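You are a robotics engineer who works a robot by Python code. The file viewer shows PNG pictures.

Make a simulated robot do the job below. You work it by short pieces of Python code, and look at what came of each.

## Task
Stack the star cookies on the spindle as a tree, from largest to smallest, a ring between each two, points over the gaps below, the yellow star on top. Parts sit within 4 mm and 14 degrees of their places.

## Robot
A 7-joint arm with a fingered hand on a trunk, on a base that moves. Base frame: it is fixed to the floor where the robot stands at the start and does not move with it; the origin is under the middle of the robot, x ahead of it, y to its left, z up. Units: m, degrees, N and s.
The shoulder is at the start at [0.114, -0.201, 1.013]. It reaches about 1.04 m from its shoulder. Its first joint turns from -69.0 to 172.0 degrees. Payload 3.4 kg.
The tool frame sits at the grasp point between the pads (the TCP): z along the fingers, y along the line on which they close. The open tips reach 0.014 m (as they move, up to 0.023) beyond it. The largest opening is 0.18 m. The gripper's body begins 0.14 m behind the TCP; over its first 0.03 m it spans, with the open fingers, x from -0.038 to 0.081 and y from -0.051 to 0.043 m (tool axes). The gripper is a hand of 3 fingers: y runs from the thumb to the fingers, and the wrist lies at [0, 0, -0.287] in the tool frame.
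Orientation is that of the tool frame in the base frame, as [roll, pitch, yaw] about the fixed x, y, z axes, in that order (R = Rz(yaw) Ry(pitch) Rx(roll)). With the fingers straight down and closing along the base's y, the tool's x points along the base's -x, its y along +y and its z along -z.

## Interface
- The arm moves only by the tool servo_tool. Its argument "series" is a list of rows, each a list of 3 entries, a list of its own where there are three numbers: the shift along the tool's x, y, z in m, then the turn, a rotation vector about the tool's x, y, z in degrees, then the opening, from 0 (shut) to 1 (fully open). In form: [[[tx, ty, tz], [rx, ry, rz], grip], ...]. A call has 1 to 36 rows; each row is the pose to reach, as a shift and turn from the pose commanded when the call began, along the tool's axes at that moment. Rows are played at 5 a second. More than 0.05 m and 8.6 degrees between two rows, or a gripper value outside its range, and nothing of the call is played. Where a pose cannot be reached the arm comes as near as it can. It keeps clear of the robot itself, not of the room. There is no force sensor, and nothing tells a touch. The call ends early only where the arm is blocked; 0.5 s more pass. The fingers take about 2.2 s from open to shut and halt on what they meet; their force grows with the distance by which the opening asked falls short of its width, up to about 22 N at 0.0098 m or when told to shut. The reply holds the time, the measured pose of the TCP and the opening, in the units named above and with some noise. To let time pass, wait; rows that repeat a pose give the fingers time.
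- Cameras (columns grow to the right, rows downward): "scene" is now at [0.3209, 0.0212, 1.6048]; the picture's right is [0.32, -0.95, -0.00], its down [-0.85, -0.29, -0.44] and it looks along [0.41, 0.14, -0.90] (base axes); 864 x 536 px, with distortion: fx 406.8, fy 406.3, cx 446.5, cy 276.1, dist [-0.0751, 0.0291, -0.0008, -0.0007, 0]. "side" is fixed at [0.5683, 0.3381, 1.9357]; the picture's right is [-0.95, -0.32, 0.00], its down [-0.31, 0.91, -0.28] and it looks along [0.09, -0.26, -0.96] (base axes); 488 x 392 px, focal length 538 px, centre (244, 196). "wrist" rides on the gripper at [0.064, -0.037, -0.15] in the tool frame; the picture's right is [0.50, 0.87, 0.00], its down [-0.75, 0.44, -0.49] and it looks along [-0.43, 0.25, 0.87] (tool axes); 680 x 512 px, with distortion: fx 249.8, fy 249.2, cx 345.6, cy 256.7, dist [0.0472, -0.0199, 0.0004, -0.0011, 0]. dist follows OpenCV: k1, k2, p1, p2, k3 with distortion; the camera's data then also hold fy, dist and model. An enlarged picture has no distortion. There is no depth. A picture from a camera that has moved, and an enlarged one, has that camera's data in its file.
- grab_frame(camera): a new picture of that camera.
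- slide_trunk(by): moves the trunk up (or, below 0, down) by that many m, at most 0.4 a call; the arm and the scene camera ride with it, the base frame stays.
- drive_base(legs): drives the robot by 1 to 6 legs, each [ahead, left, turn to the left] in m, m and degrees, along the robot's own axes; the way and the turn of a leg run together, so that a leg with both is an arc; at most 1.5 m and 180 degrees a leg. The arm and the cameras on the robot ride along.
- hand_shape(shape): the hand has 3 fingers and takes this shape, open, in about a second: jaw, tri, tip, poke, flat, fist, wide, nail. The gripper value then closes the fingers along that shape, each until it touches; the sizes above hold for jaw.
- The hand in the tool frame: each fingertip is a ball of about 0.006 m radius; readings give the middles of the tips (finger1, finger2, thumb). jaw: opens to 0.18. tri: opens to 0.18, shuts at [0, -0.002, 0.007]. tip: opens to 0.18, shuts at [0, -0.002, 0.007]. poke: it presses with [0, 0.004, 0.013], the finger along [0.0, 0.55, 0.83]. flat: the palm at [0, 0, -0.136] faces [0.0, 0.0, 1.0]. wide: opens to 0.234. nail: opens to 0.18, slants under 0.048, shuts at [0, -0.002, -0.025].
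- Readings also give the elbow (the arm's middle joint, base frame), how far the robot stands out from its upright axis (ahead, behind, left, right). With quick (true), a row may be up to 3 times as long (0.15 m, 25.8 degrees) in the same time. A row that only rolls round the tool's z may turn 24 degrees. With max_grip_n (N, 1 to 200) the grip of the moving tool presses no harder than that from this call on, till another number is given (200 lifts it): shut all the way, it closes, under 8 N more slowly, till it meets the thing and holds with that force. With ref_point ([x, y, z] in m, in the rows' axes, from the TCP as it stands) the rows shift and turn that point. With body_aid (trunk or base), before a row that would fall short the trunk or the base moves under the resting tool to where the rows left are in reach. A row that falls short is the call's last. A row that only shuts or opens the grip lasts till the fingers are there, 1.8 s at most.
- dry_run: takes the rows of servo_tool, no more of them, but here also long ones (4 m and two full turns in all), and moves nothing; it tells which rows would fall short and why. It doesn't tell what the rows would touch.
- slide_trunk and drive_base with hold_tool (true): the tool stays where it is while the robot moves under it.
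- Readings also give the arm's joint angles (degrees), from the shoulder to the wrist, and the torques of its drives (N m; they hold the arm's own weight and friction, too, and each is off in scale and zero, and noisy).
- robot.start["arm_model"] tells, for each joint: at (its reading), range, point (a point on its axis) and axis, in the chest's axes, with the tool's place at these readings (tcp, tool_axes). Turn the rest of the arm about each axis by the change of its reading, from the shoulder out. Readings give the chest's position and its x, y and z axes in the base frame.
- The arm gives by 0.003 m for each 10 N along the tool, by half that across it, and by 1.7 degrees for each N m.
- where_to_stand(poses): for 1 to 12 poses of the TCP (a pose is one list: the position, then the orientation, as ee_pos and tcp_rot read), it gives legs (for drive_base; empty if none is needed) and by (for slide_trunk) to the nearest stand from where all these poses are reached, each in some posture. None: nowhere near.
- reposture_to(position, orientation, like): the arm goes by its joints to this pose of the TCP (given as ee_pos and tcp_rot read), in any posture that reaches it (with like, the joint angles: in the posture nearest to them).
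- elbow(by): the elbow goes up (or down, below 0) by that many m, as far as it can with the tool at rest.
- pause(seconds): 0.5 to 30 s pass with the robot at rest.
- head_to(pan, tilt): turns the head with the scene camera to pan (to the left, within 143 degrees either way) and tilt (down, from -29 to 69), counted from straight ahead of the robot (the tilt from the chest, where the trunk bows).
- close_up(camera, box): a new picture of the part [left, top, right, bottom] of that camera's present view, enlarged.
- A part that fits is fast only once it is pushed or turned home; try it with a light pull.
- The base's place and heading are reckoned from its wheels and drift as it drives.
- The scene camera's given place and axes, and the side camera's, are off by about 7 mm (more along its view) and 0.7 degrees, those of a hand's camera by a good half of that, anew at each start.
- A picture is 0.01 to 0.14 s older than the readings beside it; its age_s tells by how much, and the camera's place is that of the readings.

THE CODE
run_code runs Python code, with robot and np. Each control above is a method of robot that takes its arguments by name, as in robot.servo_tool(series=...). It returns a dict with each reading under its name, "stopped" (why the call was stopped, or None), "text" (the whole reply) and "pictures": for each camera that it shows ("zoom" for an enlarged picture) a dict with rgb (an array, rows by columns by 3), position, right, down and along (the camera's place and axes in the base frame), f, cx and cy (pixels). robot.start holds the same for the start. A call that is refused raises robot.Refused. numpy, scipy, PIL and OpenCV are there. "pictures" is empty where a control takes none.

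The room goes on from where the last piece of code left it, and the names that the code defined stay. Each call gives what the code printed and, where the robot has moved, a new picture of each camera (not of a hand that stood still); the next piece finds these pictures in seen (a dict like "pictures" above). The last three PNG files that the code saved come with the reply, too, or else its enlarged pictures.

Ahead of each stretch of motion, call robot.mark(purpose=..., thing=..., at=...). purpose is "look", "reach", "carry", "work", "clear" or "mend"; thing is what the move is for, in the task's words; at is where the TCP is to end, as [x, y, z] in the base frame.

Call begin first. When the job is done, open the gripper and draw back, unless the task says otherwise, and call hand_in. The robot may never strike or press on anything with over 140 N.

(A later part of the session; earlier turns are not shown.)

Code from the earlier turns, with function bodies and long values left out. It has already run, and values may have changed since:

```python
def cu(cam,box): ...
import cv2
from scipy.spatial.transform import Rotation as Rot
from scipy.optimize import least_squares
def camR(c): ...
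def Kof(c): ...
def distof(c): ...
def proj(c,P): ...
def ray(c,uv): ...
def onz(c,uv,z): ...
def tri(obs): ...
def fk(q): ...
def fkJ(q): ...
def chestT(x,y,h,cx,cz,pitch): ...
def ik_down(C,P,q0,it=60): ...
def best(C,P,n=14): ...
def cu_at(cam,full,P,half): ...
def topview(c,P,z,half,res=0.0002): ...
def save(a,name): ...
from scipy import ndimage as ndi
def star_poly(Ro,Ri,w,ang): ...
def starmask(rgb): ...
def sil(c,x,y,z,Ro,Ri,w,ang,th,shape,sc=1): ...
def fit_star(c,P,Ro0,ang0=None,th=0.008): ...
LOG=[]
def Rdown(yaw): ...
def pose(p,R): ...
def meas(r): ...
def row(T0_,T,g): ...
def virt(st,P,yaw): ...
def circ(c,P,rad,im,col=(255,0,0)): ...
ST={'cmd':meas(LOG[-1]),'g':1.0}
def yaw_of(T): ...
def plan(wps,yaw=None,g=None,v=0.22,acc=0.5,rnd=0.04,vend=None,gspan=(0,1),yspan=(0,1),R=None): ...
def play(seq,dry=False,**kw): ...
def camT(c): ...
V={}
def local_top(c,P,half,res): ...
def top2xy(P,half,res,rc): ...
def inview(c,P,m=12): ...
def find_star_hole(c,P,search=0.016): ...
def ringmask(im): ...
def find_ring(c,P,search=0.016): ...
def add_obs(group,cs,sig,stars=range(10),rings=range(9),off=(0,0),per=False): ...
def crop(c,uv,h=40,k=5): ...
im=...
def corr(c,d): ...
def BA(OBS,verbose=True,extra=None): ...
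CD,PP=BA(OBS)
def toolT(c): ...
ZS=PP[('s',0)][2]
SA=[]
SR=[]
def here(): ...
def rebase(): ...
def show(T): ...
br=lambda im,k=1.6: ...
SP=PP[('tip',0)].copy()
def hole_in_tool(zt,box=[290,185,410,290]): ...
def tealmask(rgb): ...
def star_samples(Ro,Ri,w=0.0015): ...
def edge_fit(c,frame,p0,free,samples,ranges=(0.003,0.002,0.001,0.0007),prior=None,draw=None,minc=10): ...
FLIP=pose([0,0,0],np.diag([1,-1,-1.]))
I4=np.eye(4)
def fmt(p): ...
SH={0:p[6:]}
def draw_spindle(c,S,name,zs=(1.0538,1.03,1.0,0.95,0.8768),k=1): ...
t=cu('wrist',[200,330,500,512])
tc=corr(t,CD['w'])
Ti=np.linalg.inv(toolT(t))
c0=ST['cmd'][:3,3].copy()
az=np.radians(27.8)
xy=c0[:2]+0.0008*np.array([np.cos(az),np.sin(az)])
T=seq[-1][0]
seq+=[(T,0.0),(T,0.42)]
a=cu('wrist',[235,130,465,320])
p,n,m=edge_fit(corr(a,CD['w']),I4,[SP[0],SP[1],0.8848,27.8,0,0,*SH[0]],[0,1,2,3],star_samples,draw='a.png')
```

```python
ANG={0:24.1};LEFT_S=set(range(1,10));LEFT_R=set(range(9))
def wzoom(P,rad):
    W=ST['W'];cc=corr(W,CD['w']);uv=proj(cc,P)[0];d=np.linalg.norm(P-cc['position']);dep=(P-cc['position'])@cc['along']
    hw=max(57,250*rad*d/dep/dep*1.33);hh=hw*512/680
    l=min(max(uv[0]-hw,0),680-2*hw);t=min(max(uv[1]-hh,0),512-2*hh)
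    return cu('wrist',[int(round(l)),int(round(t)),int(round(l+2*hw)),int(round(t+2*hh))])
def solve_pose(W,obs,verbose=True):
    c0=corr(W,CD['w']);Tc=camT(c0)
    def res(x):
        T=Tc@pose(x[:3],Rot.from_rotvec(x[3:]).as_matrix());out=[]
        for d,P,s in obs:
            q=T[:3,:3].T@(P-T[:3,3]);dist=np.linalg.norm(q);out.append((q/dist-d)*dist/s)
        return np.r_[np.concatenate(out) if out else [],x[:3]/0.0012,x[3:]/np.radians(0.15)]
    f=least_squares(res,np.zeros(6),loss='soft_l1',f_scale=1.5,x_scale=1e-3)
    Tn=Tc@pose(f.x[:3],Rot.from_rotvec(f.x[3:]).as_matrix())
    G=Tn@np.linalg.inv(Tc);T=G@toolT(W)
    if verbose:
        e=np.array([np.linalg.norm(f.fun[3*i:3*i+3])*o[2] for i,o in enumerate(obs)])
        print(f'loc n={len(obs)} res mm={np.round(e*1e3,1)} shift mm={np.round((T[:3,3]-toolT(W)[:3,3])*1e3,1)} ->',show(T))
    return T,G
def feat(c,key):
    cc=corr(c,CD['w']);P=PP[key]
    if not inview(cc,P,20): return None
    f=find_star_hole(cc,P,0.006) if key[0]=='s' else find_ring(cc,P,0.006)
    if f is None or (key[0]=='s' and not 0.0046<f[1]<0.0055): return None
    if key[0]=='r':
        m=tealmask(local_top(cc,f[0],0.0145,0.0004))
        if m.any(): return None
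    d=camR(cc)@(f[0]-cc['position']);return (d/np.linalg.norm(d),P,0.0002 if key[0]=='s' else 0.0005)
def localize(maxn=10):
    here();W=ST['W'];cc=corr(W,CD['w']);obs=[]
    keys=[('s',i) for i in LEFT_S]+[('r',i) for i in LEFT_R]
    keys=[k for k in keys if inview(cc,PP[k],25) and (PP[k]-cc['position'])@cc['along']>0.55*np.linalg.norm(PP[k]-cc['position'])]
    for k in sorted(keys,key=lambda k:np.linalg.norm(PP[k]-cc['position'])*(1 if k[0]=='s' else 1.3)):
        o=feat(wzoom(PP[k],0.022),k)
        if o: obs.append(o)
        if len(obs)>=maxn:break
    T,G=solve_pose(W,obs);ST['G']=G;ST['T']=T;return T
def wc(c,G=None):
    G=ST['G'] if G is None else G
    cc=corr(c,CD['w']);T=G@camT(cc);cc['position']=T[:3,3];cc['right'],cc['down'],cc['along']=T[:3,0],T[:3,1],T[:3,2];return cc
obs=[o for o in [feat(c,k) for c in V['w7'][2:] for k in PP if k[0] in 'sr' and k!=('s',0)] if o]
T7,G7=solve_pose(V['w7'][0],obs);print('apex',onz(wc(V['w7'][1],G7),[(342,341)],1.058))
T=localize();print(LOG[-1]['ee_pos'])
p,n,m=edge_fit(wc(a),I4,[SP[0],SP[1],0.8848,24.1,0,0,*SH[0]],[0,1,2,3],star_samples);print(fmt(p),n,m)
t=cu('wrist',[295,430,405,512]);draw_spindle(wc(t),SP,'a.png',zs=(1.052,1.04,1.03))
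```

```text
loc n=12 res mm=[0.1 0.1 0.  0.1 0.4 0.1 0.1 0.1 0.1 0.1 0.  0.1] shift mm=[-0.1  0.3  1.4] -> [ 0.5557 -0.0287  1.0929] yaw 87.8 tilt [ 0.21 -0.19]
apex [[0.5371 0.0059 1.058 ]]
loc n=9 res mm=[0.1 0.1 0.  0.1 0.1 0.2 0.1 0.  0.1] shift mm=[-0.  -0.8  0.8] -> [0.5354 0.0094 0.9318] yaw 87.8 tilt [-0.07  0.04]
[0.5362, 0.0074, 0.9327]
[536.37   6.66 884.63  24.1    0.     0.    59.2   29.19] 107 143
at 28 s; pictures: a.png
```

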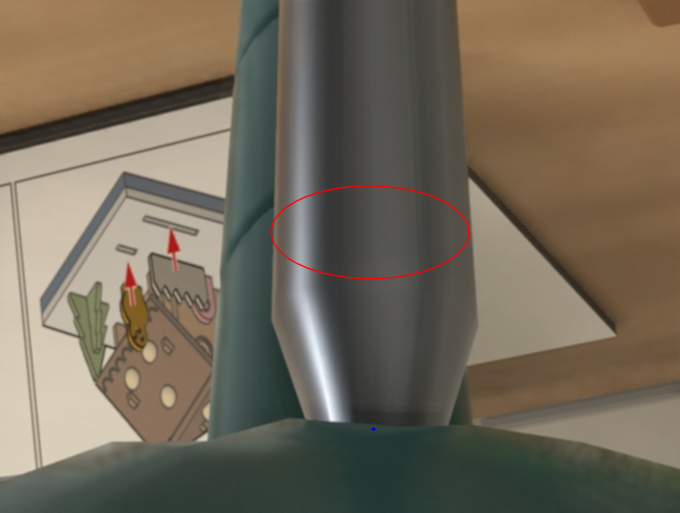

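```python
SP=np.array([0.5368,0.0065,1.0607]);ZB=ZS-0.008;ZT=ZB+0.0173;GC=np.array([-0.0017,-0.0003])
def tcp_for(P,yaw,off=GC):
    R=Rdown(yaw)@FLIP[:3,:3];return np.array(P[:2])-(R@np.r_[off[:2],0])[:2]
def setcmd(T): ST['cmd'][:3,3]=T[:3,3]
setcmd(ST['T']);c0=ST['cmd'][:3,3].copy()
P=PP[('r',8)];xy=tcp_for(P,96)
robot.mark(purpose='reach',thing='ring',at=[float(xy[0]),float(xy[1]),float(ZT)])
seq=plan([[c0[0],c0[1],1.105],[xy[0]-0.006,xy[1]-0.016,1.07],[*xy,ZT+0.03]],yaw=96,g=0.2,rnd=[0.035,0.08],gspan=(0.35,0.8),yspan=(0.3,0.9))
r=play(seq);T=localize()
a=cu('wrist',[290,170,410,260]);save(a['rgb'],'a.png')
```

```text
t=30.6 rows=13 pos=[0.6007, 0.1796, 0.914] rot=[-180.0, 0.1, 96.0] err mm=[ 1.4 -3.3  0.3] deg=[-0.1  -0.01 -0.  ] gap=0.0364 stopped=None
   tips [[0.0215, 0.0113, 0.0079], [-0.0212, 0.0114, 0.0074], [-0.0001, -0.0247, 0.0078]] q [95.0, 25.8, -104.0, 101.9, -89.5, 77.3, -85.9] tq [23.61, -0.44, 9.87, 0.76, 0.78, -0.06, -0.01] elbow [0.6942, -0.1553, 1.278] chest [0.2102, -0.002, 1.2676]
loc n=10 res mm=[0.3 0.4 0.1 0.5 0.  0.1 0.1 0.1 0.1 0. ] shift mm=[1.  1.  0.9] -> [0.6015 0.1809 0.9123] yaw 96.0 tilt [-0.03 -0.24]
at 31 s; pictures: scene, wrist, side, a.png
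```

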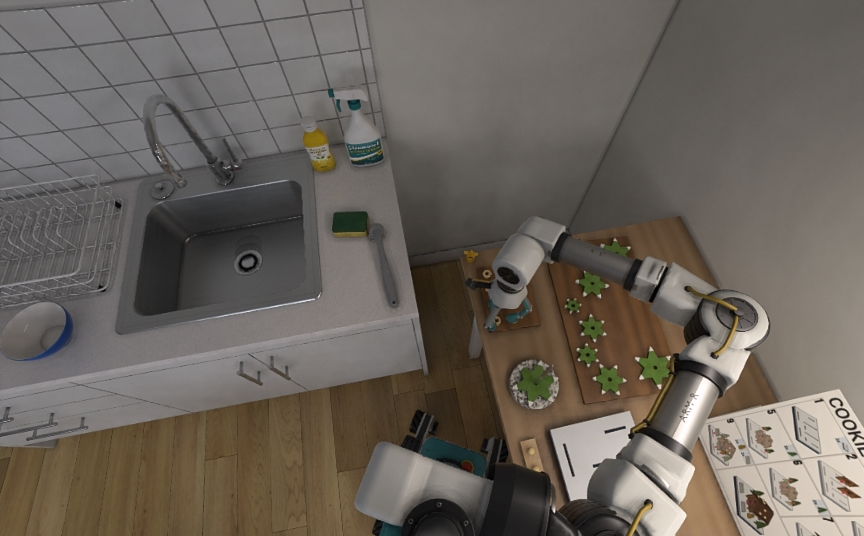

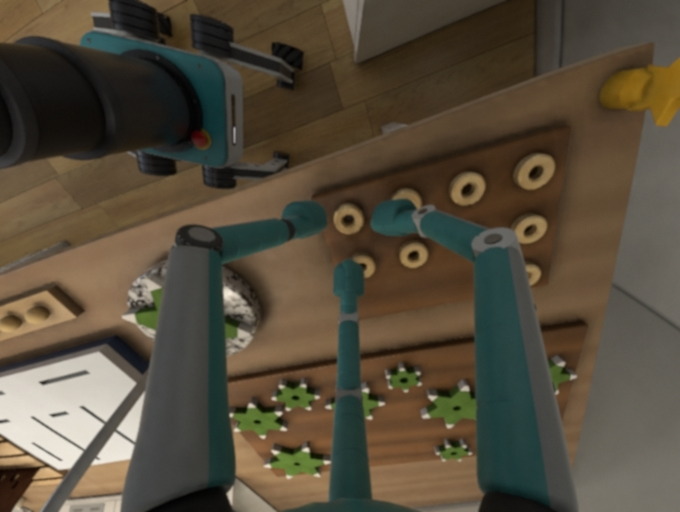

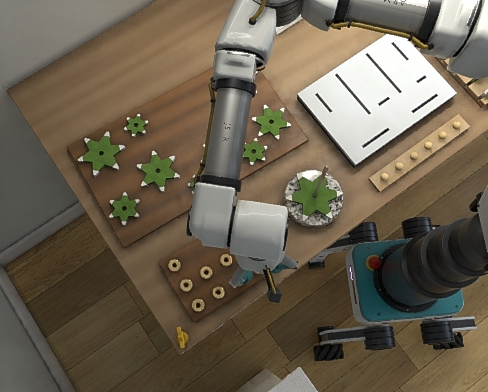

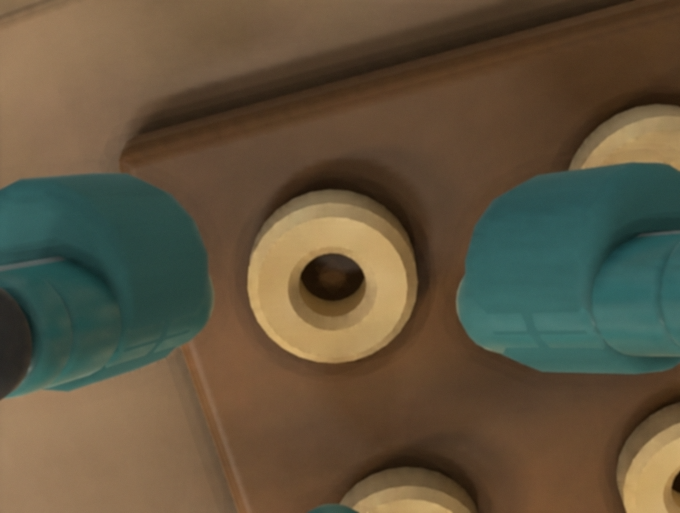

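```python
def draw_circles(c,lst,name=None,k=1):
    im=np.ascontiguousarray(c['rgb']).copy();th=np.linspace(0,2*np.pi,60)
    if k!=1: im=cv2.resize(im,None,fx=k,fy=k,interpolation=cv2.INTER_CUBIC)
    for (x,y,z,rad) in lst:
        uv=(proj(c,np.c_[x+rad*np.cos(th),y+rad*np.sin(th),np.full(60,z)])+0.5)*k-0.5
        for q in uv: cv2.circle(im,(int(q[0]*16),int(q[1]*16)),14,(255,0,0),-1,cv2.LINE_AA,4)
    if name: save(im,name)
    return im
ac=wc(a);f=find_ring(ac,P,0.006);print(f,P);x,y=f[0][:2]
im=draw_circles(ac,[(x,y,ZB+0.007,0.012),(x,y,ZB+0.001,0.012),(x,y,ZB+0.008,0.011),(x,y,ZB+0.008,0.006),(x,y,ZB+0.0068,0.0047),(x,y,ZB+0.0012,0.0047)],k=3)
save(np.hstack([im[500:1150,680:1330],cv2.resize(ac['rgb'],None,fx=3,fy=3,interpolation=cv2.INTER_CUBIC)[500:1150,680:1330]]),'a.png')
YW=[cu('wrist',[580,40,680,140])];YW=[wc(YW[0])];save(YW[0]['rgb'],'b.png')
```

```text
None [0.5998 0.1813 0.8701]
Traceback (most recent call last):
  File "code43", line 10, in <module>
    ac=wc(a);f=find_ring(ac,P,0.006);print(f,P);x,y=f[0][:2]
                                                    ~^^^
TypeError: 'NoneType' object is not subscriptable
at 31 s; pictures: none, as the robot has not moved
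```

```python
x,y=P[:2]
im=draw_circles(ac,[(x,y,ZB+0.007,0.012),(x,y,ZB+0.001,0.012),(x,y,ZB+0.008,0.011),(x,y,ZB+0.008,0.006),(x,y,ZB+0.0068,0.0047),(x,y,ZB+0.0012,0.0047)],k=3)
save(np.hstack([im[500:1150,680:1330],cv2.resize(ac['rgb'],None,fx=3,fy=3,interpolation=cv2.INTER_CUBIC)[500:1150,680:1330]]),'a.png')
YW=[wc(cu('wrist',[580,40,680,140]))];save(YW[0]['rgb'],'b.png')
```

```text
at 31 s; pictures: a.png, b.png
```

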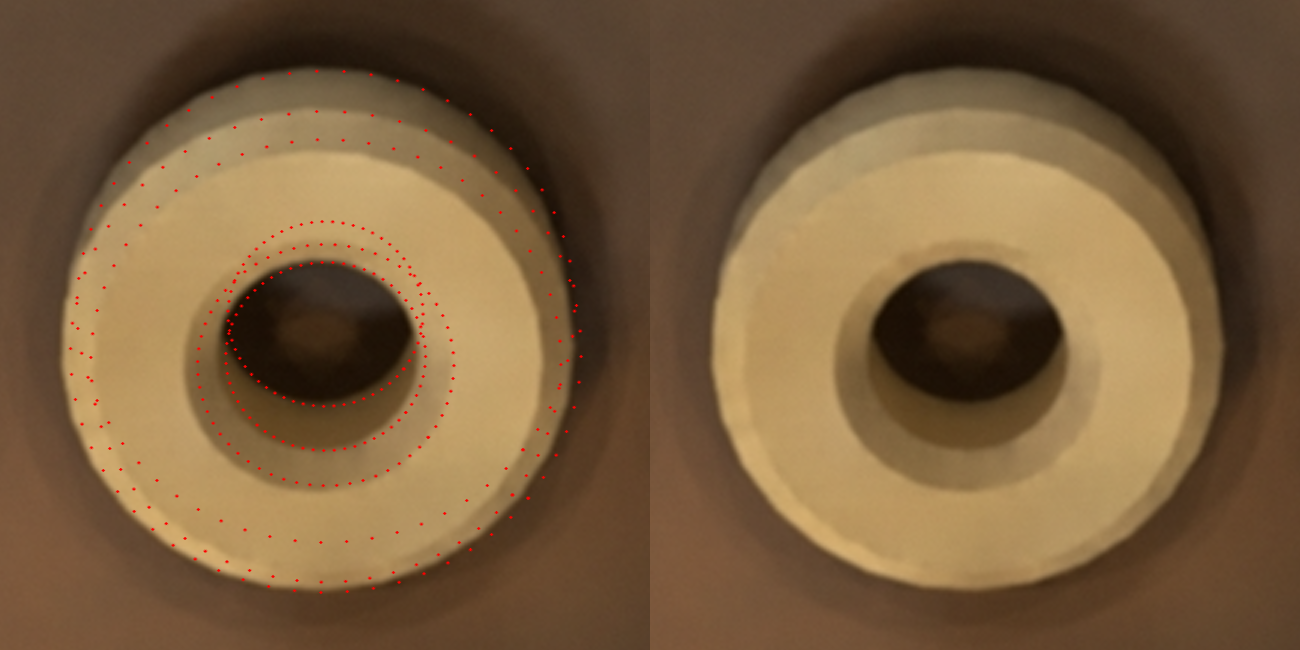

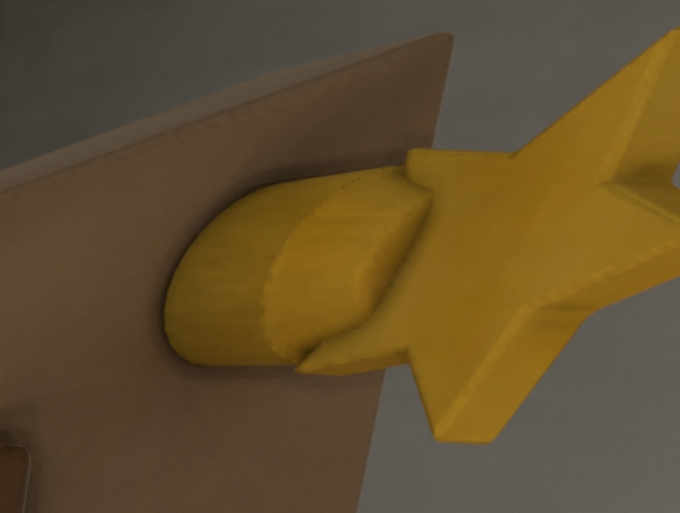

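```python
def ring_samples():
    pts=[];nr=[]
    for a in np.linspace(0,2*np.pi,72,endpoint=False):
        u=np.array([np.cos(a),np.sin(a),0]);pts.append(u*0.012-[0,0,0.0015]);nr.append(u)
    return np.array(pts),np.array(nr)
def fit_ring(c,frame,p0,free=(0,1),draw=None,ranges=(0.002,0.001,0.0005),prior=None):
    """silhouette edges only: outer wall (top edge on the far side, foot on the near side) and the see-through hole"""
    o=(np.linalg.inv(frame)@np.r_[c['position'],1])[:3];v=o[:2]-np.array(p0[:2]);v/=np.linalg.norm(v)
    pts=[];nr=[]
    for a in np.linspace(0,2*np.pi,72,endpoint=False):
        u=np.array([np.cos(a),np.sin(a),0]);near=u[:2]@v>0
        pts.append(u*0.012-[0,0,0.0065 if near else 0.0015]);nr.append(u)
        if abs(u[:2]@v)>0.45: pts.append(u*0.00475-[0,0,0.0015 if near else 0.0065]);nr.append(-u)
    S,N=np.array(pts),np.array(nr)
    return edge_fit2(c,frame,p0,list(free),lambda:(S,N),ranges,prior,draw)
import inspect
def edge_fit2(c,frame,p0,free,samples,ranges,prior=None,draw=None):
    img=cv2.GaussianBlur(c['rgb'].astype(np.float32),(0,0),0.8);tm=tealmask(c['rgb']);H,Wd=tm.shape;p=np.array(p0,float);S0_,N0_=samples()
    def model(p):
        R=frame[:3,:3]@Rot.from_euler('ZYX',[0,p[5],p[4]],degrees=True).as_matrix();return S0_@R.T+frame[:3,:3]@p[:3]+frame[:3,3],N0_@R.T
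    sc=np.array([1e-3]*3+[1,1,1])
    for rg in ranges:
        S,N=model(p);ts=np.arange(-rg-0.0004,rg+0.00041,0.00005)
        uv=proj(c,(S[:,None]+N[:,None]*ts[None,:,None]).reshape(-1,3)).reshape(len(S),len(ts),2)
        ok=(uv[...,0].min(1)>1)&(uv[...,0].max(1)<Wd-2)&(uv[...,1].min(1)>1)&(uv[...,1].max(1)<H-2)
        pr=np.stack([ndi.map_coordinates(img[...,j],[uv[...,1],uv[...,0]],order=1,mode='nearest') for j in range(3)],-1)
        ok&=~ndi.map_coordinates(tm.astype(np.uint8),[uv[...,1],uv[...,0]],order=0,mode='nearest').any(1)
        gr=ndi.gaussian_filter1d(np.linalg.norm(pr[:,10:]-pr[:,:-10],axis=2),1.5,axis=1);k=gr.argmax(1);ok&=(gr.max(1)>12)&(k>0)&(k<gr.shape[1]-1)
        E=uv[np.arange(len(S)),k+5]
        def res(x):
            q=p.copy();q[free]=x*sc[free];S,N=model(q);a=proj(c,S[ok]);n=proj(c,S[ok]+N[ok]*0.001)-a
            r_=((E[ok]-a)*n).sum(1)/(n*n).sum(1);return r_ if prior is None else np.r_[r_,prior(q)]
        f=least_squares(res,p[free]/sc[free],loss='cauchy',f_scale=max(0.12,rg*150));p[free]=f.x*sc[free]
    r_=f.fun[:ok.sum()]
    if draw:
        im=np.ascontiguousarray(c['rgb']).copy()
        for q,o in zip(proj(c,model(p)[0]),ok): cv2.circle(im,(int(q[0]*16),int(q[1]*16)),20,(255,0,0) if o else (0,0,255),-1,cv2.LINE_AA,4)
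        save(im,draw)
    return p,int((np.abs(r_)<0.25).sum()),int(ok.sum())
p,n,m=fit_ring(ac,I4,[P[0],P[1],ZS,0,0,0],(0,1,2));print(fmt(p),n,m)
p,n,m=fit_ring(ac,I4,[P[0],P[1],ZS,0,0,0],(0,1));print(fmt(p),n,m)
setcmd(ST['T']);xy=tcp_for(p,96)
r=play(plan([[*xy,ZT+0.015],[*xy,ZT]],v=0.06,acc=0.12,rnd=0.008));T=localize()
a=cu('wrist',[290,190,410,280]);p2,n,m=fit_ring(wc(a),T@FLIP,[*GC,-0.0093,0,0,0],(0,1,2),draw='a.png');print('in hand frame',fmt(p2),n,m)
```

```text
[599.26 181.34 875.26   0.     0.     0.  ] 104 119
[599.48 181.06 874.42   0.     0.     0.  ] 101 119
t=32.6 rows=5 pos=[0.5979, 0.1827, 0.8865] rot=[-180.0, 0.0, 95.9] err mm=[-1.1 -0.   2.8] deg=[-0.   0.  -0.1] gap=0.0364 stopped=None
   tips [[0.0215, 0.0113, 0.0079], [-0.0212, 0.0114, 0.0074], [-0.0001, -0.0247, 0.0078]] q [92.7, 24.9, -105.1, 101.0, -91.8, 75.6, -85.4] tq [24.02, -0.33, 9.75, 0.95, 0.78, 0.0, 0.0] elbow [0.6909, -0.1479, 1.2657] chest [0.2098, -0.002, 1.2676]
loc n=9 res mm=[0.5 0.2 0.3 0.1 1.9 0.1 0.1 0.1 0.1] shift mm=[0.9 1.1 0.5] -> [0.5987 0.184  0.8862] yaw 96.0 tilt [ 0.03 -0.12]
in hand frame [ -2.56  -0.35 -10.75   0.     0.     0.  ] 92 117
at 33 s; pictures: scene, wrist, side, a.png
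```

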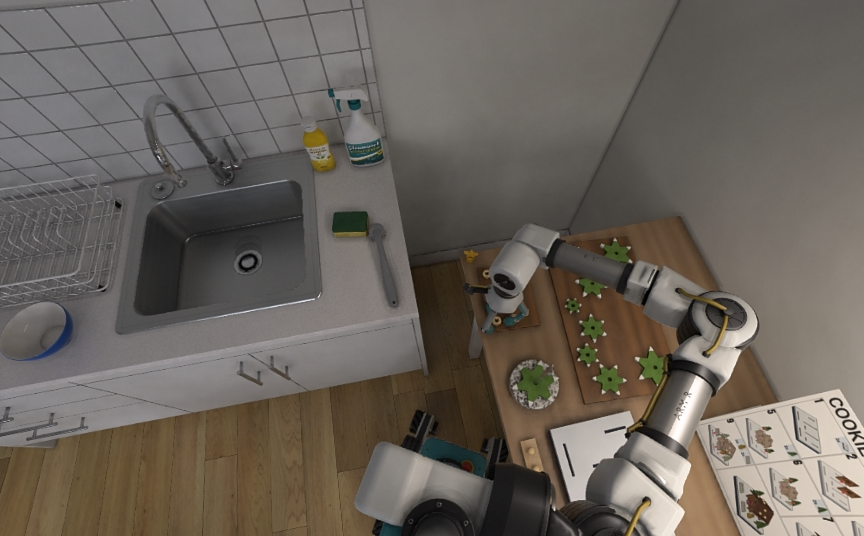

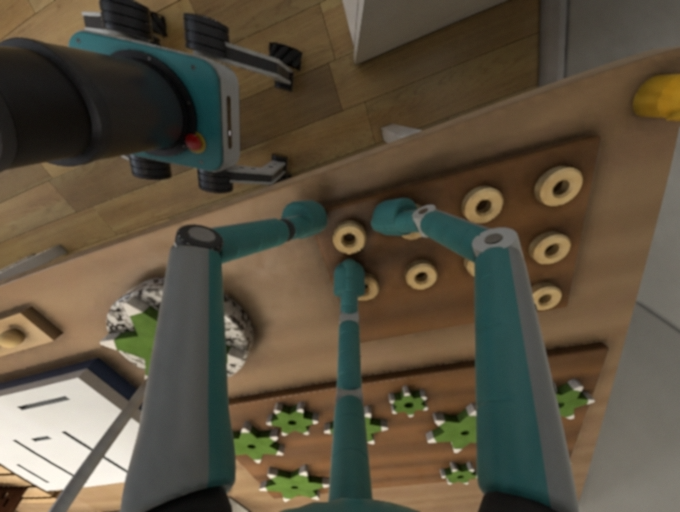

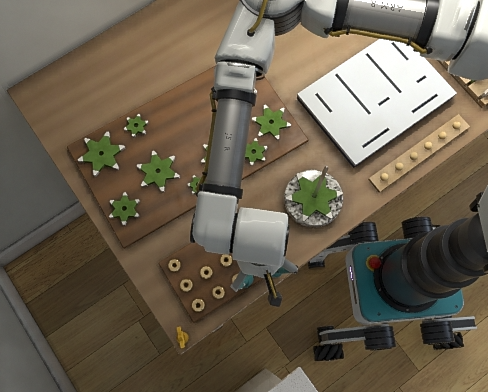

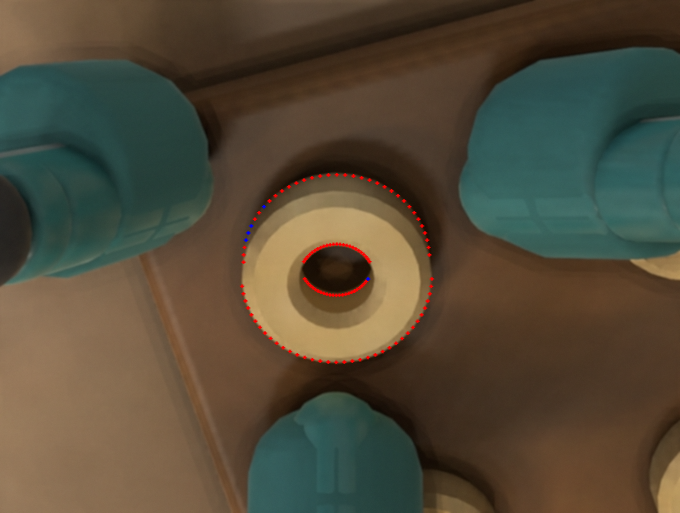

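```python
def ring_in_hand(z0=-0.0093,draw=None,free=(0,1,2)):
    a=cu('wrist',[293,195,407,281]);c=corr(a,CD['w'])
    p,n,m=fit_ring(c,toolT(a)@FLIP,[*GC,z0,0,0,0],free,draw=draw,ranges=(0.0025,0.0015,0.0008,0.0005),prior=lambda q:np.array([(q[2]-z0)/0.002*0.3]))
    print('ring in hand',fmt(p),n,m);return p,n
T=ST['cmd'].copy();T[2,3]-=0.0028;T[1,3]-=0.0005
r=play([(T,0.2),(T,0.0),(T,0.0)],max_grip_n=8);T=localize()
p,n=ring_in_hand(draw='a.png')
```

```text
t=34.1 rows=3 pos=[0.5974, 0.1821, 0.8834] rot=[-180.0, 0.1, 95.9] err mm=[-1.6 -0.1  2.5] deg=[-0.1  -0.01 -0.1 ] gap=0.0226 stopped=None
   tips [[0.0142, 0.0084, 0.006], [-0.0142, 0.0099, 0.007], [-0.0005, -0.0136, 0.0052]] q [92.5, 24.9, -105.3, 101.0, -92.0, 75.5, -85.3] tq [24.29, -0.41, 9.67, 1.11, 0.79, -0.1, -0.02] elbow [0.6908, -0.1473, 1.2666] chest [0.2097, -0.0021, 1.2676]
loc n=10 res mm=[0.2 0.3 0.1 0.1 0.  0.2 0.1 0.  0.  0. ] shift mm=[ 1.4 -0.2 -0.1] -> [0.5985 0.1831 0.8833] yaw 95.9 tilt [ 0.09 -0.16]
ring in hand [-0.88 -0.73 -7.5   0.    0.    0.  ] 53 90
at 34 s; pictures: scene, wrist, side, a.png
```

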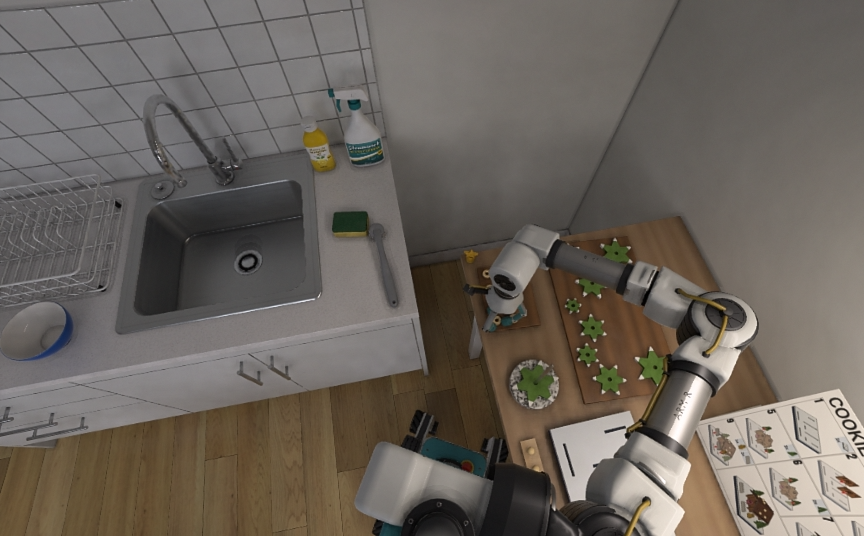

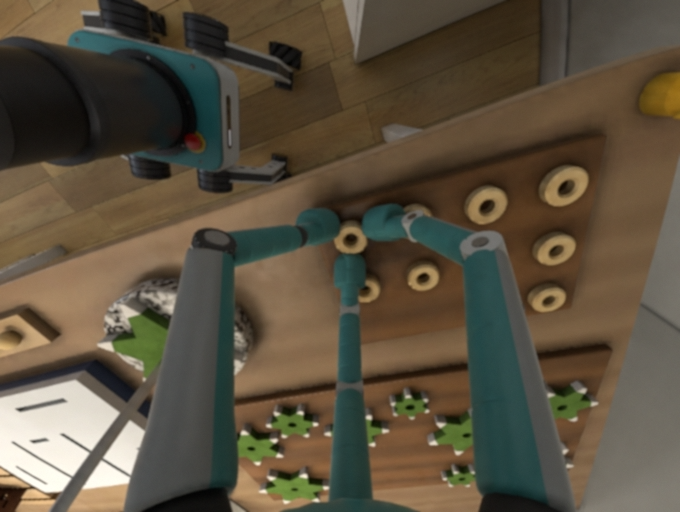

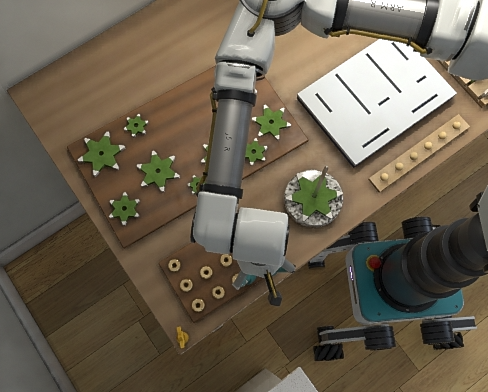

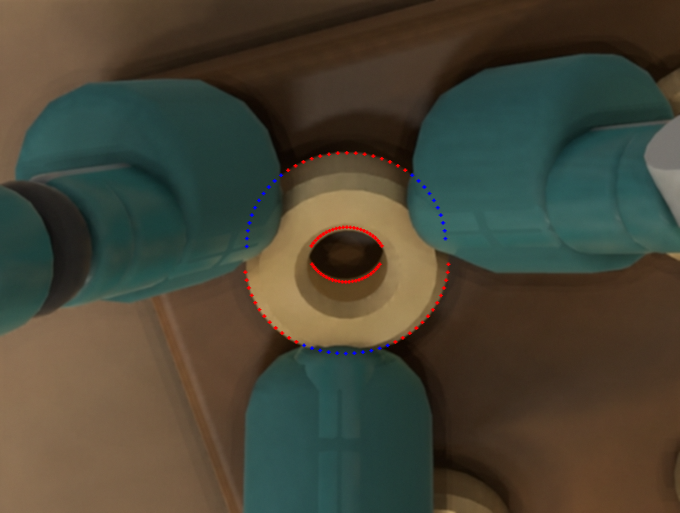

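```python
S6=seen['scene'];b=cu_at('scene',S6,P,30);save(br(b['rgb'],1.4),'b.png')
a=cu('wrist',[318,205,385,262]);save(br(a['rgb'],1.5),'a.png')
print(ring_in_hand(free=(0,1,2,4,5)))
save(br(a['rgb'],1.5),'a.png');save(br(b['rgb'],1.4),'b.png')
```

```text
ring in hand [-0.44 -0.6  -5.85  0.    4.02 -3.39] 87 91
(array([-0.0004, -0.0006, -0.0058,  0.    ,  4.0163, -3.3911]), 87)
at 34 s; pictures: a.png, b.png
```

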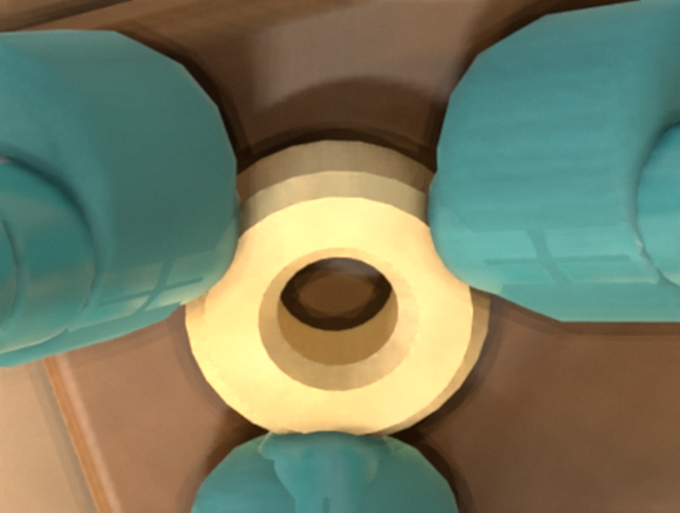

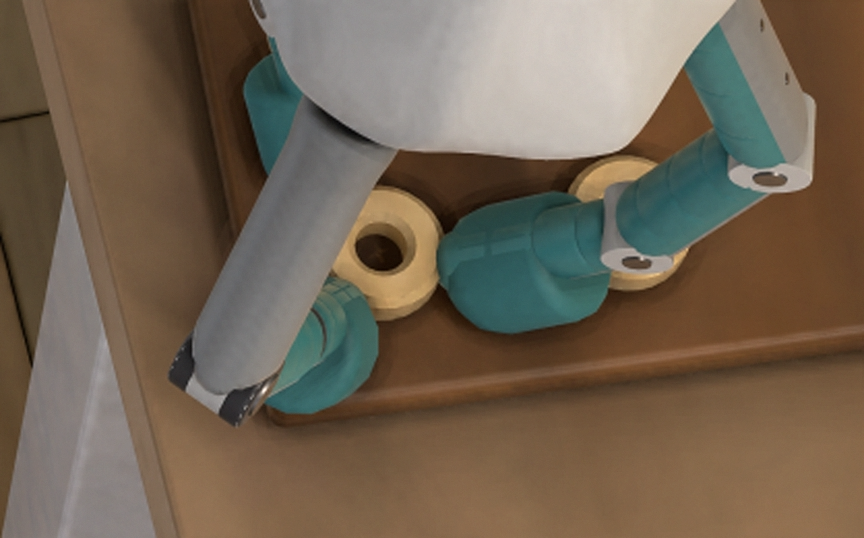

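```python
def carry_path(xy,zt,yaw=None):
    c0=ST['cmd'][:3,3].copy();d=c0[:2]-xy;L=np.linalg.norm(d);u=d/L
    return plan([[c0[0]-u[0]*0.004,c0[1]-u[1]*0.004,c0[2]+0.10],[*(xy+u*min(0.10,0.55*L)),zt+0.016],[*xy,zt]],yaw=yaw,rnd=[0.07,0.06],v=0.2,acc=0.3,yspan=(0.12,0.9))
setcmd(ST['T']);robot.mark(purpose='carry',thing='ring',at=[float(SP[0]),float(SP[1]),0.93])
xy=tcp_for(SP,96,np.array([-0.0008,-0.0007]))
r=play(carry_path(xy,1.09));T=localize()
p,n=ring_in_hand(z0=-0.007,free=(0,1,2,4,5))
a=cu('wrist',[293,170,407,281]);draw_spindle(wc(a),SP,'a.png',zs=(1.0547,1.02,0.98,0.93))
```

```text
t=37.6 rows=12 pos=[0.5365, 0.0062, 1.0894] rot=[-180.0, 0.1, 95.9] err mm=[ 0.5 -1.  -0.6] deg=[-0.1  -0.01 -0.1 ] gap=0.0218 stopped=None
   tips [[0.0142, 0.0084, 0.006], [-0.0128, 0.0088, 0.0069], [-0.0003, -0.0147, 0.006]] q [111.4, 51.2, -93.0, 130.4, -72.3, 91.8, -82.5] tq [16.33, -3.64, 7.94, -2.25, 0.83, -0.03, 0.0] elbow [0.6472, -0.3271, 1.3605] chest [0.2088, -0.0036, 1.2691]
loc n=10 res mm=[0.  0.  0.  0.1 0.  0.1 0.1 0.  0.2 0.1] shift mm=[ 0.4 -0.3  1.1] -> [0.5358 0.0069 1.0887] yaw 96.0 tilt [ 0.06 -0.1 ]
ring in hand [-0.69  0.21 -6.92  0.   -3.26 -2.57] 59 90
at 38 s; pictures: scene, wrist, side, a.png
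```

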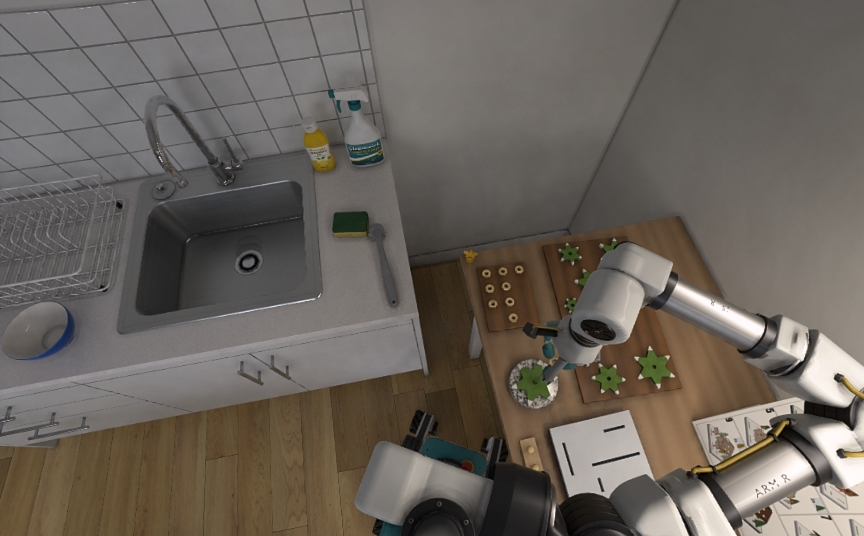

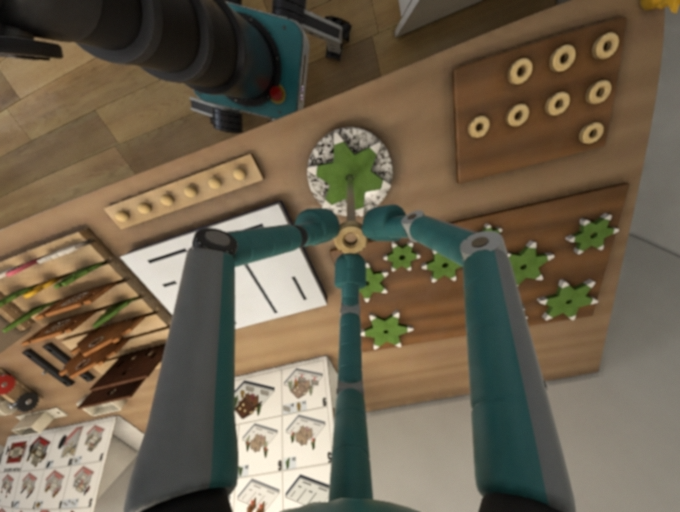

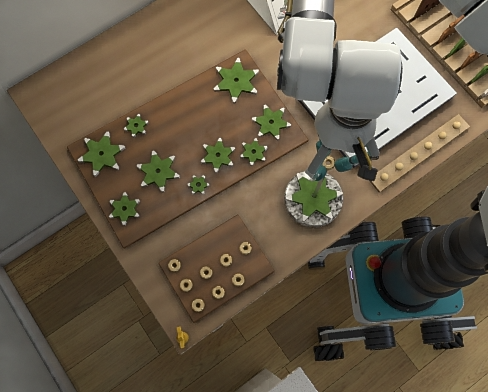

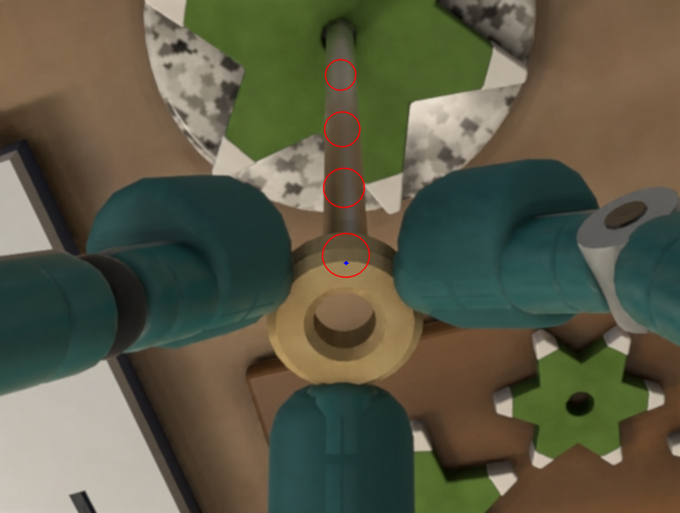

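```python
def hole_world(T,p): return (T@FLIP@np.r_[p[:3],1])[:3]
hw=hole_world(ST['T'],p);print(hw,(SP-hw)*1e3);setcmd(ST['T']);xy=ST['cmd'][:2,3]+SP[:2]-hw[:2]
r=play(plan([[*xy,1.082],[*xy,1.05]],v=0.04,acc=0.12,rnd=0.004));T=localize()
a=cu('wrist',[293,195,407,281]);draw_spindle(wc(a),SP,'a.png',zs=(1.0547,));p,n=ring_in_hand(z0=-0.007,free=(0,1))
print((SP-hole_world(T,p))*1e3);draw_spindle(wc(a),SP,'a.png',zs=(1.0547,))
```

```text
[0.5357 0.0062 1.0818] [  1.1444   0.3167 -21.0646]
t=39.4 rows=7 pos=[0.537, 0.0063, 1.0503] rot=[-180.0, 0.1, 95.9] err mm=[ 0.1 -0.9  0.3] deg=[-0.1  -0.01 -0.1 ] gap=0.0216 stopped=None
   tips [[0.0137, 0.0092, 0.0062], [-0.0128, 0.0088, 0.0069], [-0.0003, -0.0147, 0.006]] q [107.2, 51.3, -95.1, 131.9, -77.8, 89.2, -81.6] tq [16.53, -3.1, 7.95, -1.1, 0.76, -0.07, 0.0] elbow [0.6553, -0.3243, 1.3377] chest [0.2088, -0.0036, 1.2691]
loc n=10 res mm=[0.1 0.  0.  0.1 0.  0.1 0.  0.  0.1 0.2] shift mm=[ 0.8  0.9 -0.4] -> [0.5362 0.0076 1.0499] yaw 96.0 tilt [ 0.04 -0.1 ]
ring in hand [-0.57 -0.28 -7.    0.    0.    0.  ] 47 65
[ 0.2573 -0.6009 17.8331]
at 39 s; pictures: scene, wrist, side, a.png
```

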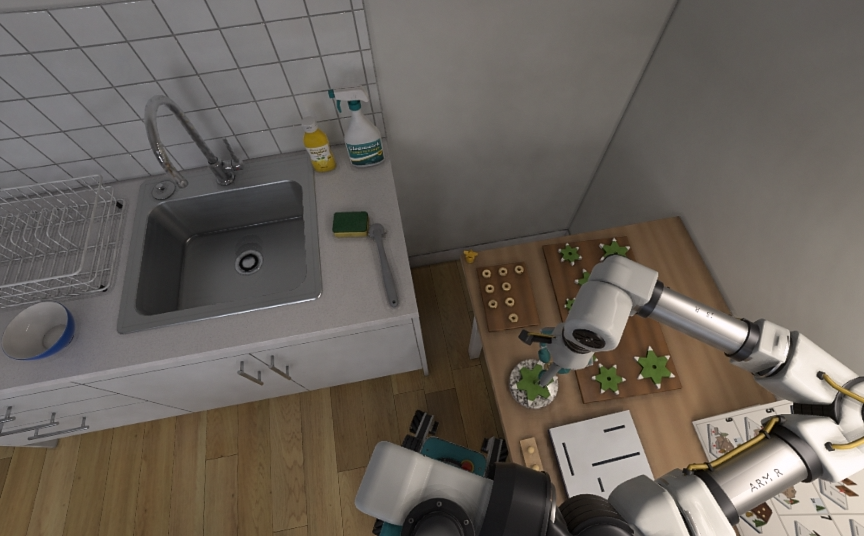

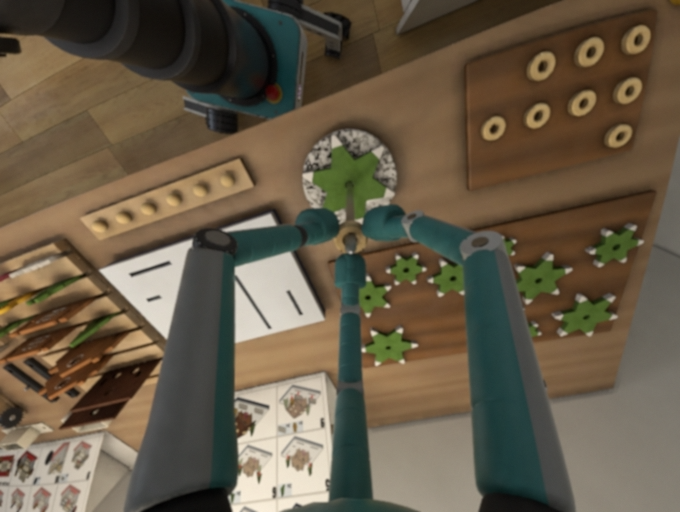

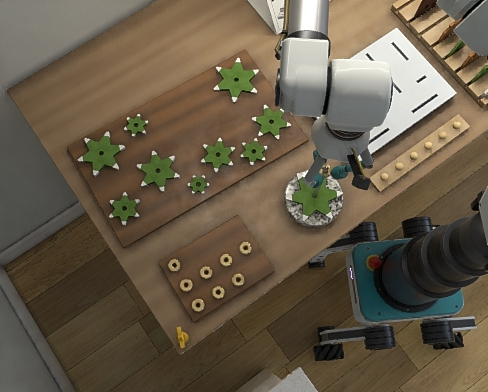

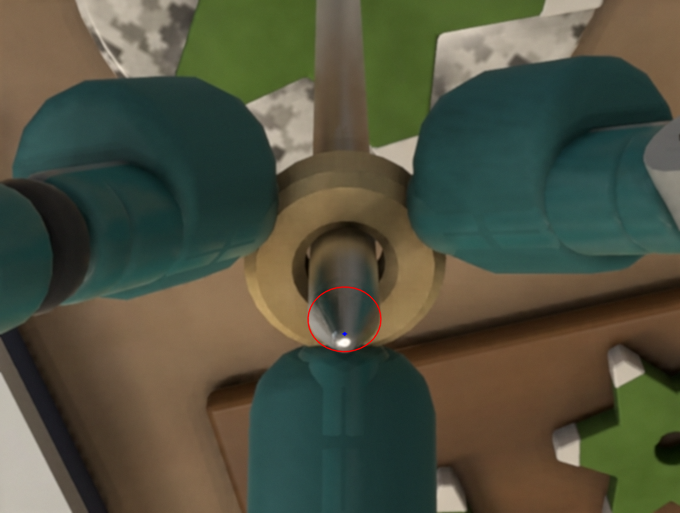

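```python
def lower_release(z,gopen,ff=(0.0003,-0.0012)):
    T=ST['T'];c0=ST['cmd'][:3,3].copy();dz=z-T[2,3];k=min(1,abs(dz)/0.12)
    seq=plan([c0+[ff[0]*k,ff[1]*k,dz]],v=0.09,acc=0.15);Tl=seq[-1][0]
    r=play(seq);T=localize();return r
def open_to(g):
    return play([(ST['cmd'].copy(),g)])
def star_yaw(ang,ref): return ang+60*np.round((ref-ang)/60)
def gopen_star(i): return (2*(SR[i][1]+0.002)+0.017)/0.18
def go_hover(key,yaw,g,thing):
    setcmd(ST['T']);c0=ST['cmd'][:3,3].copy();P=PP[key];xy=tcp_for(P,yaw);d=xy-c0[:2];L=np.linalg.norm(d);u=d/L
    robot.mark(purpose='clear',thing='spindle',at=[float(c0[0]),float(c0[1]),1.1])
    robot.mark(purpose='reach',thing=thing,at=[float(xy[0]),float(xy[1]),float(ZT)])
    rise=1.105-c0[2];tot=rise+L+0.15;f0=min(0.5,rise/tot)
    seq=plan([[c0[0],c0[1],1.105],[*(xy-u*0.02),1.06 if L<0.25 else 1.02],[*xy,ZT+0.03]],yaw=yaw,g=g,rnd=[0.03,0.09],gspan=(f0,0.85),yspan=(f0,0.9),acc=0.35)
    r=play(seq);return localize()
lower_release(0.9338,0.2)
a=cu('wrist',[293,195,407,281]);save(a['rgb'],'a.png')
open_to(0.2)
a=cu('wrist',[270,160,430,281]);save(a['rgb'],'b.png')
```

```text
t=41.7 rows=10 pos=[0.5372, 0.0059, 0.935] rot=[-180.0, 0.1, 95.9] err mm=[-0.  -0.2  1.1] deg=[-0.1  -0.01 -0.1 ] gap=0.0212 stopped=None
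   tips [[0.0136, 0.0079, 0.0061], [-0.0125, 0.0083, 0.0073], [-0.0002, -0.0151, 0.007]] q [95.9, 50.6, -103.8, 132.2, -94.8, 80.6, -79.9] tq [17.29, -0.58, 7.7, 0.92, 0.44, 0.44, 0.02] elbow [0.6634, -0.313, 1.2873] chest [0.208, -0.0042, 1.2717]
loc n=9 res mm=[0.  0.  0.1 0.1 0.1 0.1 0.1 0.  0.1] shift mm=[-0.5 -0.6  1.3] -> [0.537  0.0077 0.9347] yaw 95.9 tilt [-0.05 -0.16]
t=43.0 rows=1 pos=[0.5376, 0.0054, 0.935] rot=[-180.0, 0.0, 95.9] err mm=[ 0.4 -0.7  1.1] deg=[-0.   0.  -0.1] gap=0.0367 stopped=None
   tips [[0.021, 0.012, 0.0073], [-0.0213, 0.0125, 0.0073], [0.0003, -0.024, 0.0074]] q [95.9, 50.6, -103.8, 132.3, -94.8, 80.7, -79.8] tq [17.3, -1.81, 7.95, 1.04, 0.88, 0.0, 0.0] elbow [0.6634, -0.313, 1.2873] chest [0.2083, -0.0046, 1.2717]
at 43 s; pictures: scene, wrist, side, a.png, b.png
```

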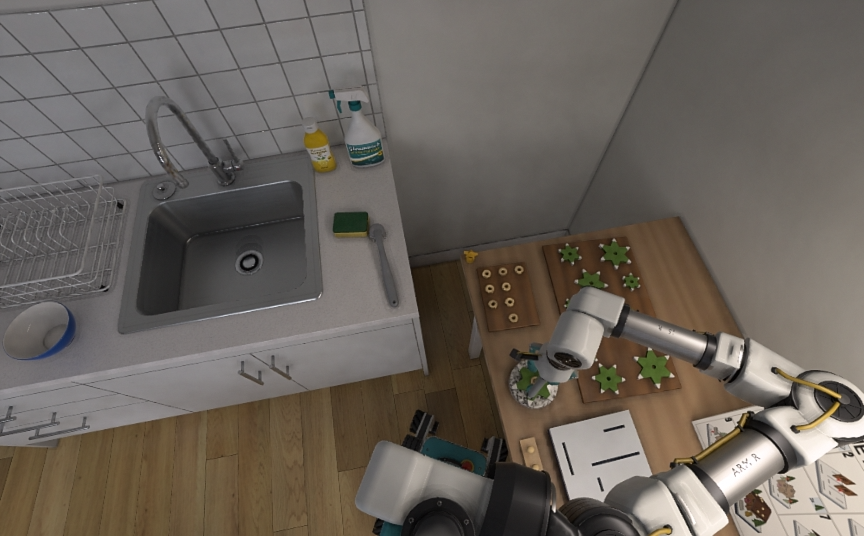

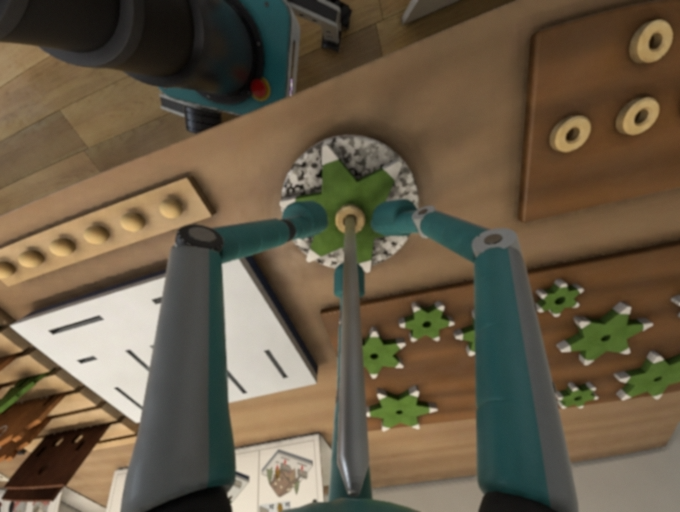

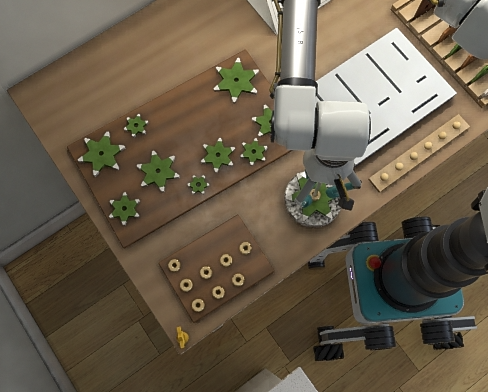

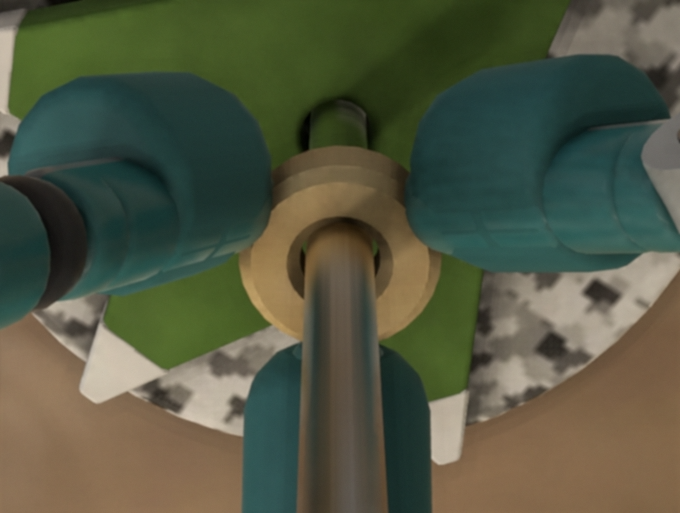

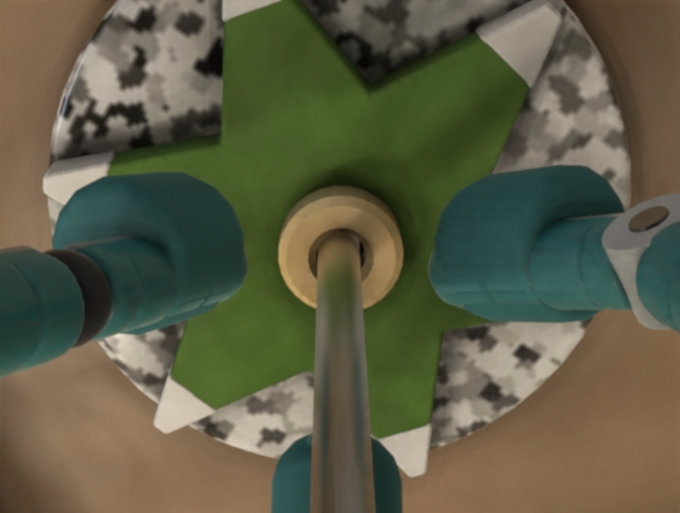

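```python
LEFT_R.discard(8);T=localize()
a=cu('wrist',[235,130,465,320]);p,n,m=edge_fit(wc(a),I4,[SP[0],SP[1],0.8846,24.1,0,0,*SH[0]],[0,1,2,3],star_samples);print('star0',fmt(p),n,m)
p,n,m=fit_ring(wc(cu('wrist',[293,175,407,261])),I4,[SP[0],SP[1],0.8926,0,0,0],(0,1,2));print('ring',fmt(p),n,m)
def measure_star(i):
    P=PP[('s',i)];a=wzoom(P,SR[i][0]*1.05)
    p,n,m=edge_fit(wc(a),I4,[*P,SA[i],0,0,SR[i][0]+0.0014,SR[i][1]],[0,1,3,6,7],star_samples,ranges=(0.002,0.001,0.0007),draw='a.png');print('star',i,fmt(p),n,m)
    SH[i]=p[6:].copy();return p
def descend(P,yaw,dz=0.0):
    setcmd(ST['T']);xy=tcp_for(P,yaw)
    r=play(plan([[*xy,ZT+0.015],[*xy,ZT+dz]],yaw=yaw,v=0.06,acc=0.12,rnd=0.008,yspan=(0,0.5)));return localize()
i=1;yaw=star_yaw(SA[i],100);print(yaw)
T=go_hover(('s',i),yaw,gopen_star(i),'second star cookie')
p=measure_star(i)
```

```text
loc n=9 res mm=[0.  0.  0.1 0.2 0.1 0.2 0.1 0.  0.1] shift mm=[-0.4 -0.6  1.1] -> [0.5373 0.0072 0.9345] yaw 95.9 tilt [ 0.04 -0.13]
star0 [536.57   6.43 883.96  24.18   0.     0.    59.2   29.19] 84 107
ring [536.89   7.35 894.77   0.     0.     0.  ] 65 72
104.07516603014665
t=46.7 rows=16 pos=[0.7742, -0.1949, 0.9138] rot=[-180.0, 0.0, 104.1] err mm=[ 0.3 -0.7  0.1] deg=[-0.    0.    0.02] gap=0.0751 stopped=None
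   tips [[0.0368, 0.0216, 0.0064], [-0.0385, 0.0218, 0.007], [-0.0004, -0.0441, 0.0069]] q [90.3, 78.6, -99.4, 100.9, -92.4, 79.9, -147.2] tq [13.92, -0.01, 9.92, 0.87, 0.75, -0.12, 0.0] elbow [0.555, -0.4691, 1.2678] chest [0.2091, -0.0061, 1.2745]
loc n=1 res mm=[0.] shift mm=[-0.8 -1.3  0.1] -> [ 0.7721 -0.1951  0.9131] yaw 104.0 tilt [0.08 0.06]
star 1 [ 774.54 -195.76  874.42   44.01    0.      0.     55.33   27.29] 156 167
at 47 s; pictures: scene, wrist, side, a.png
```

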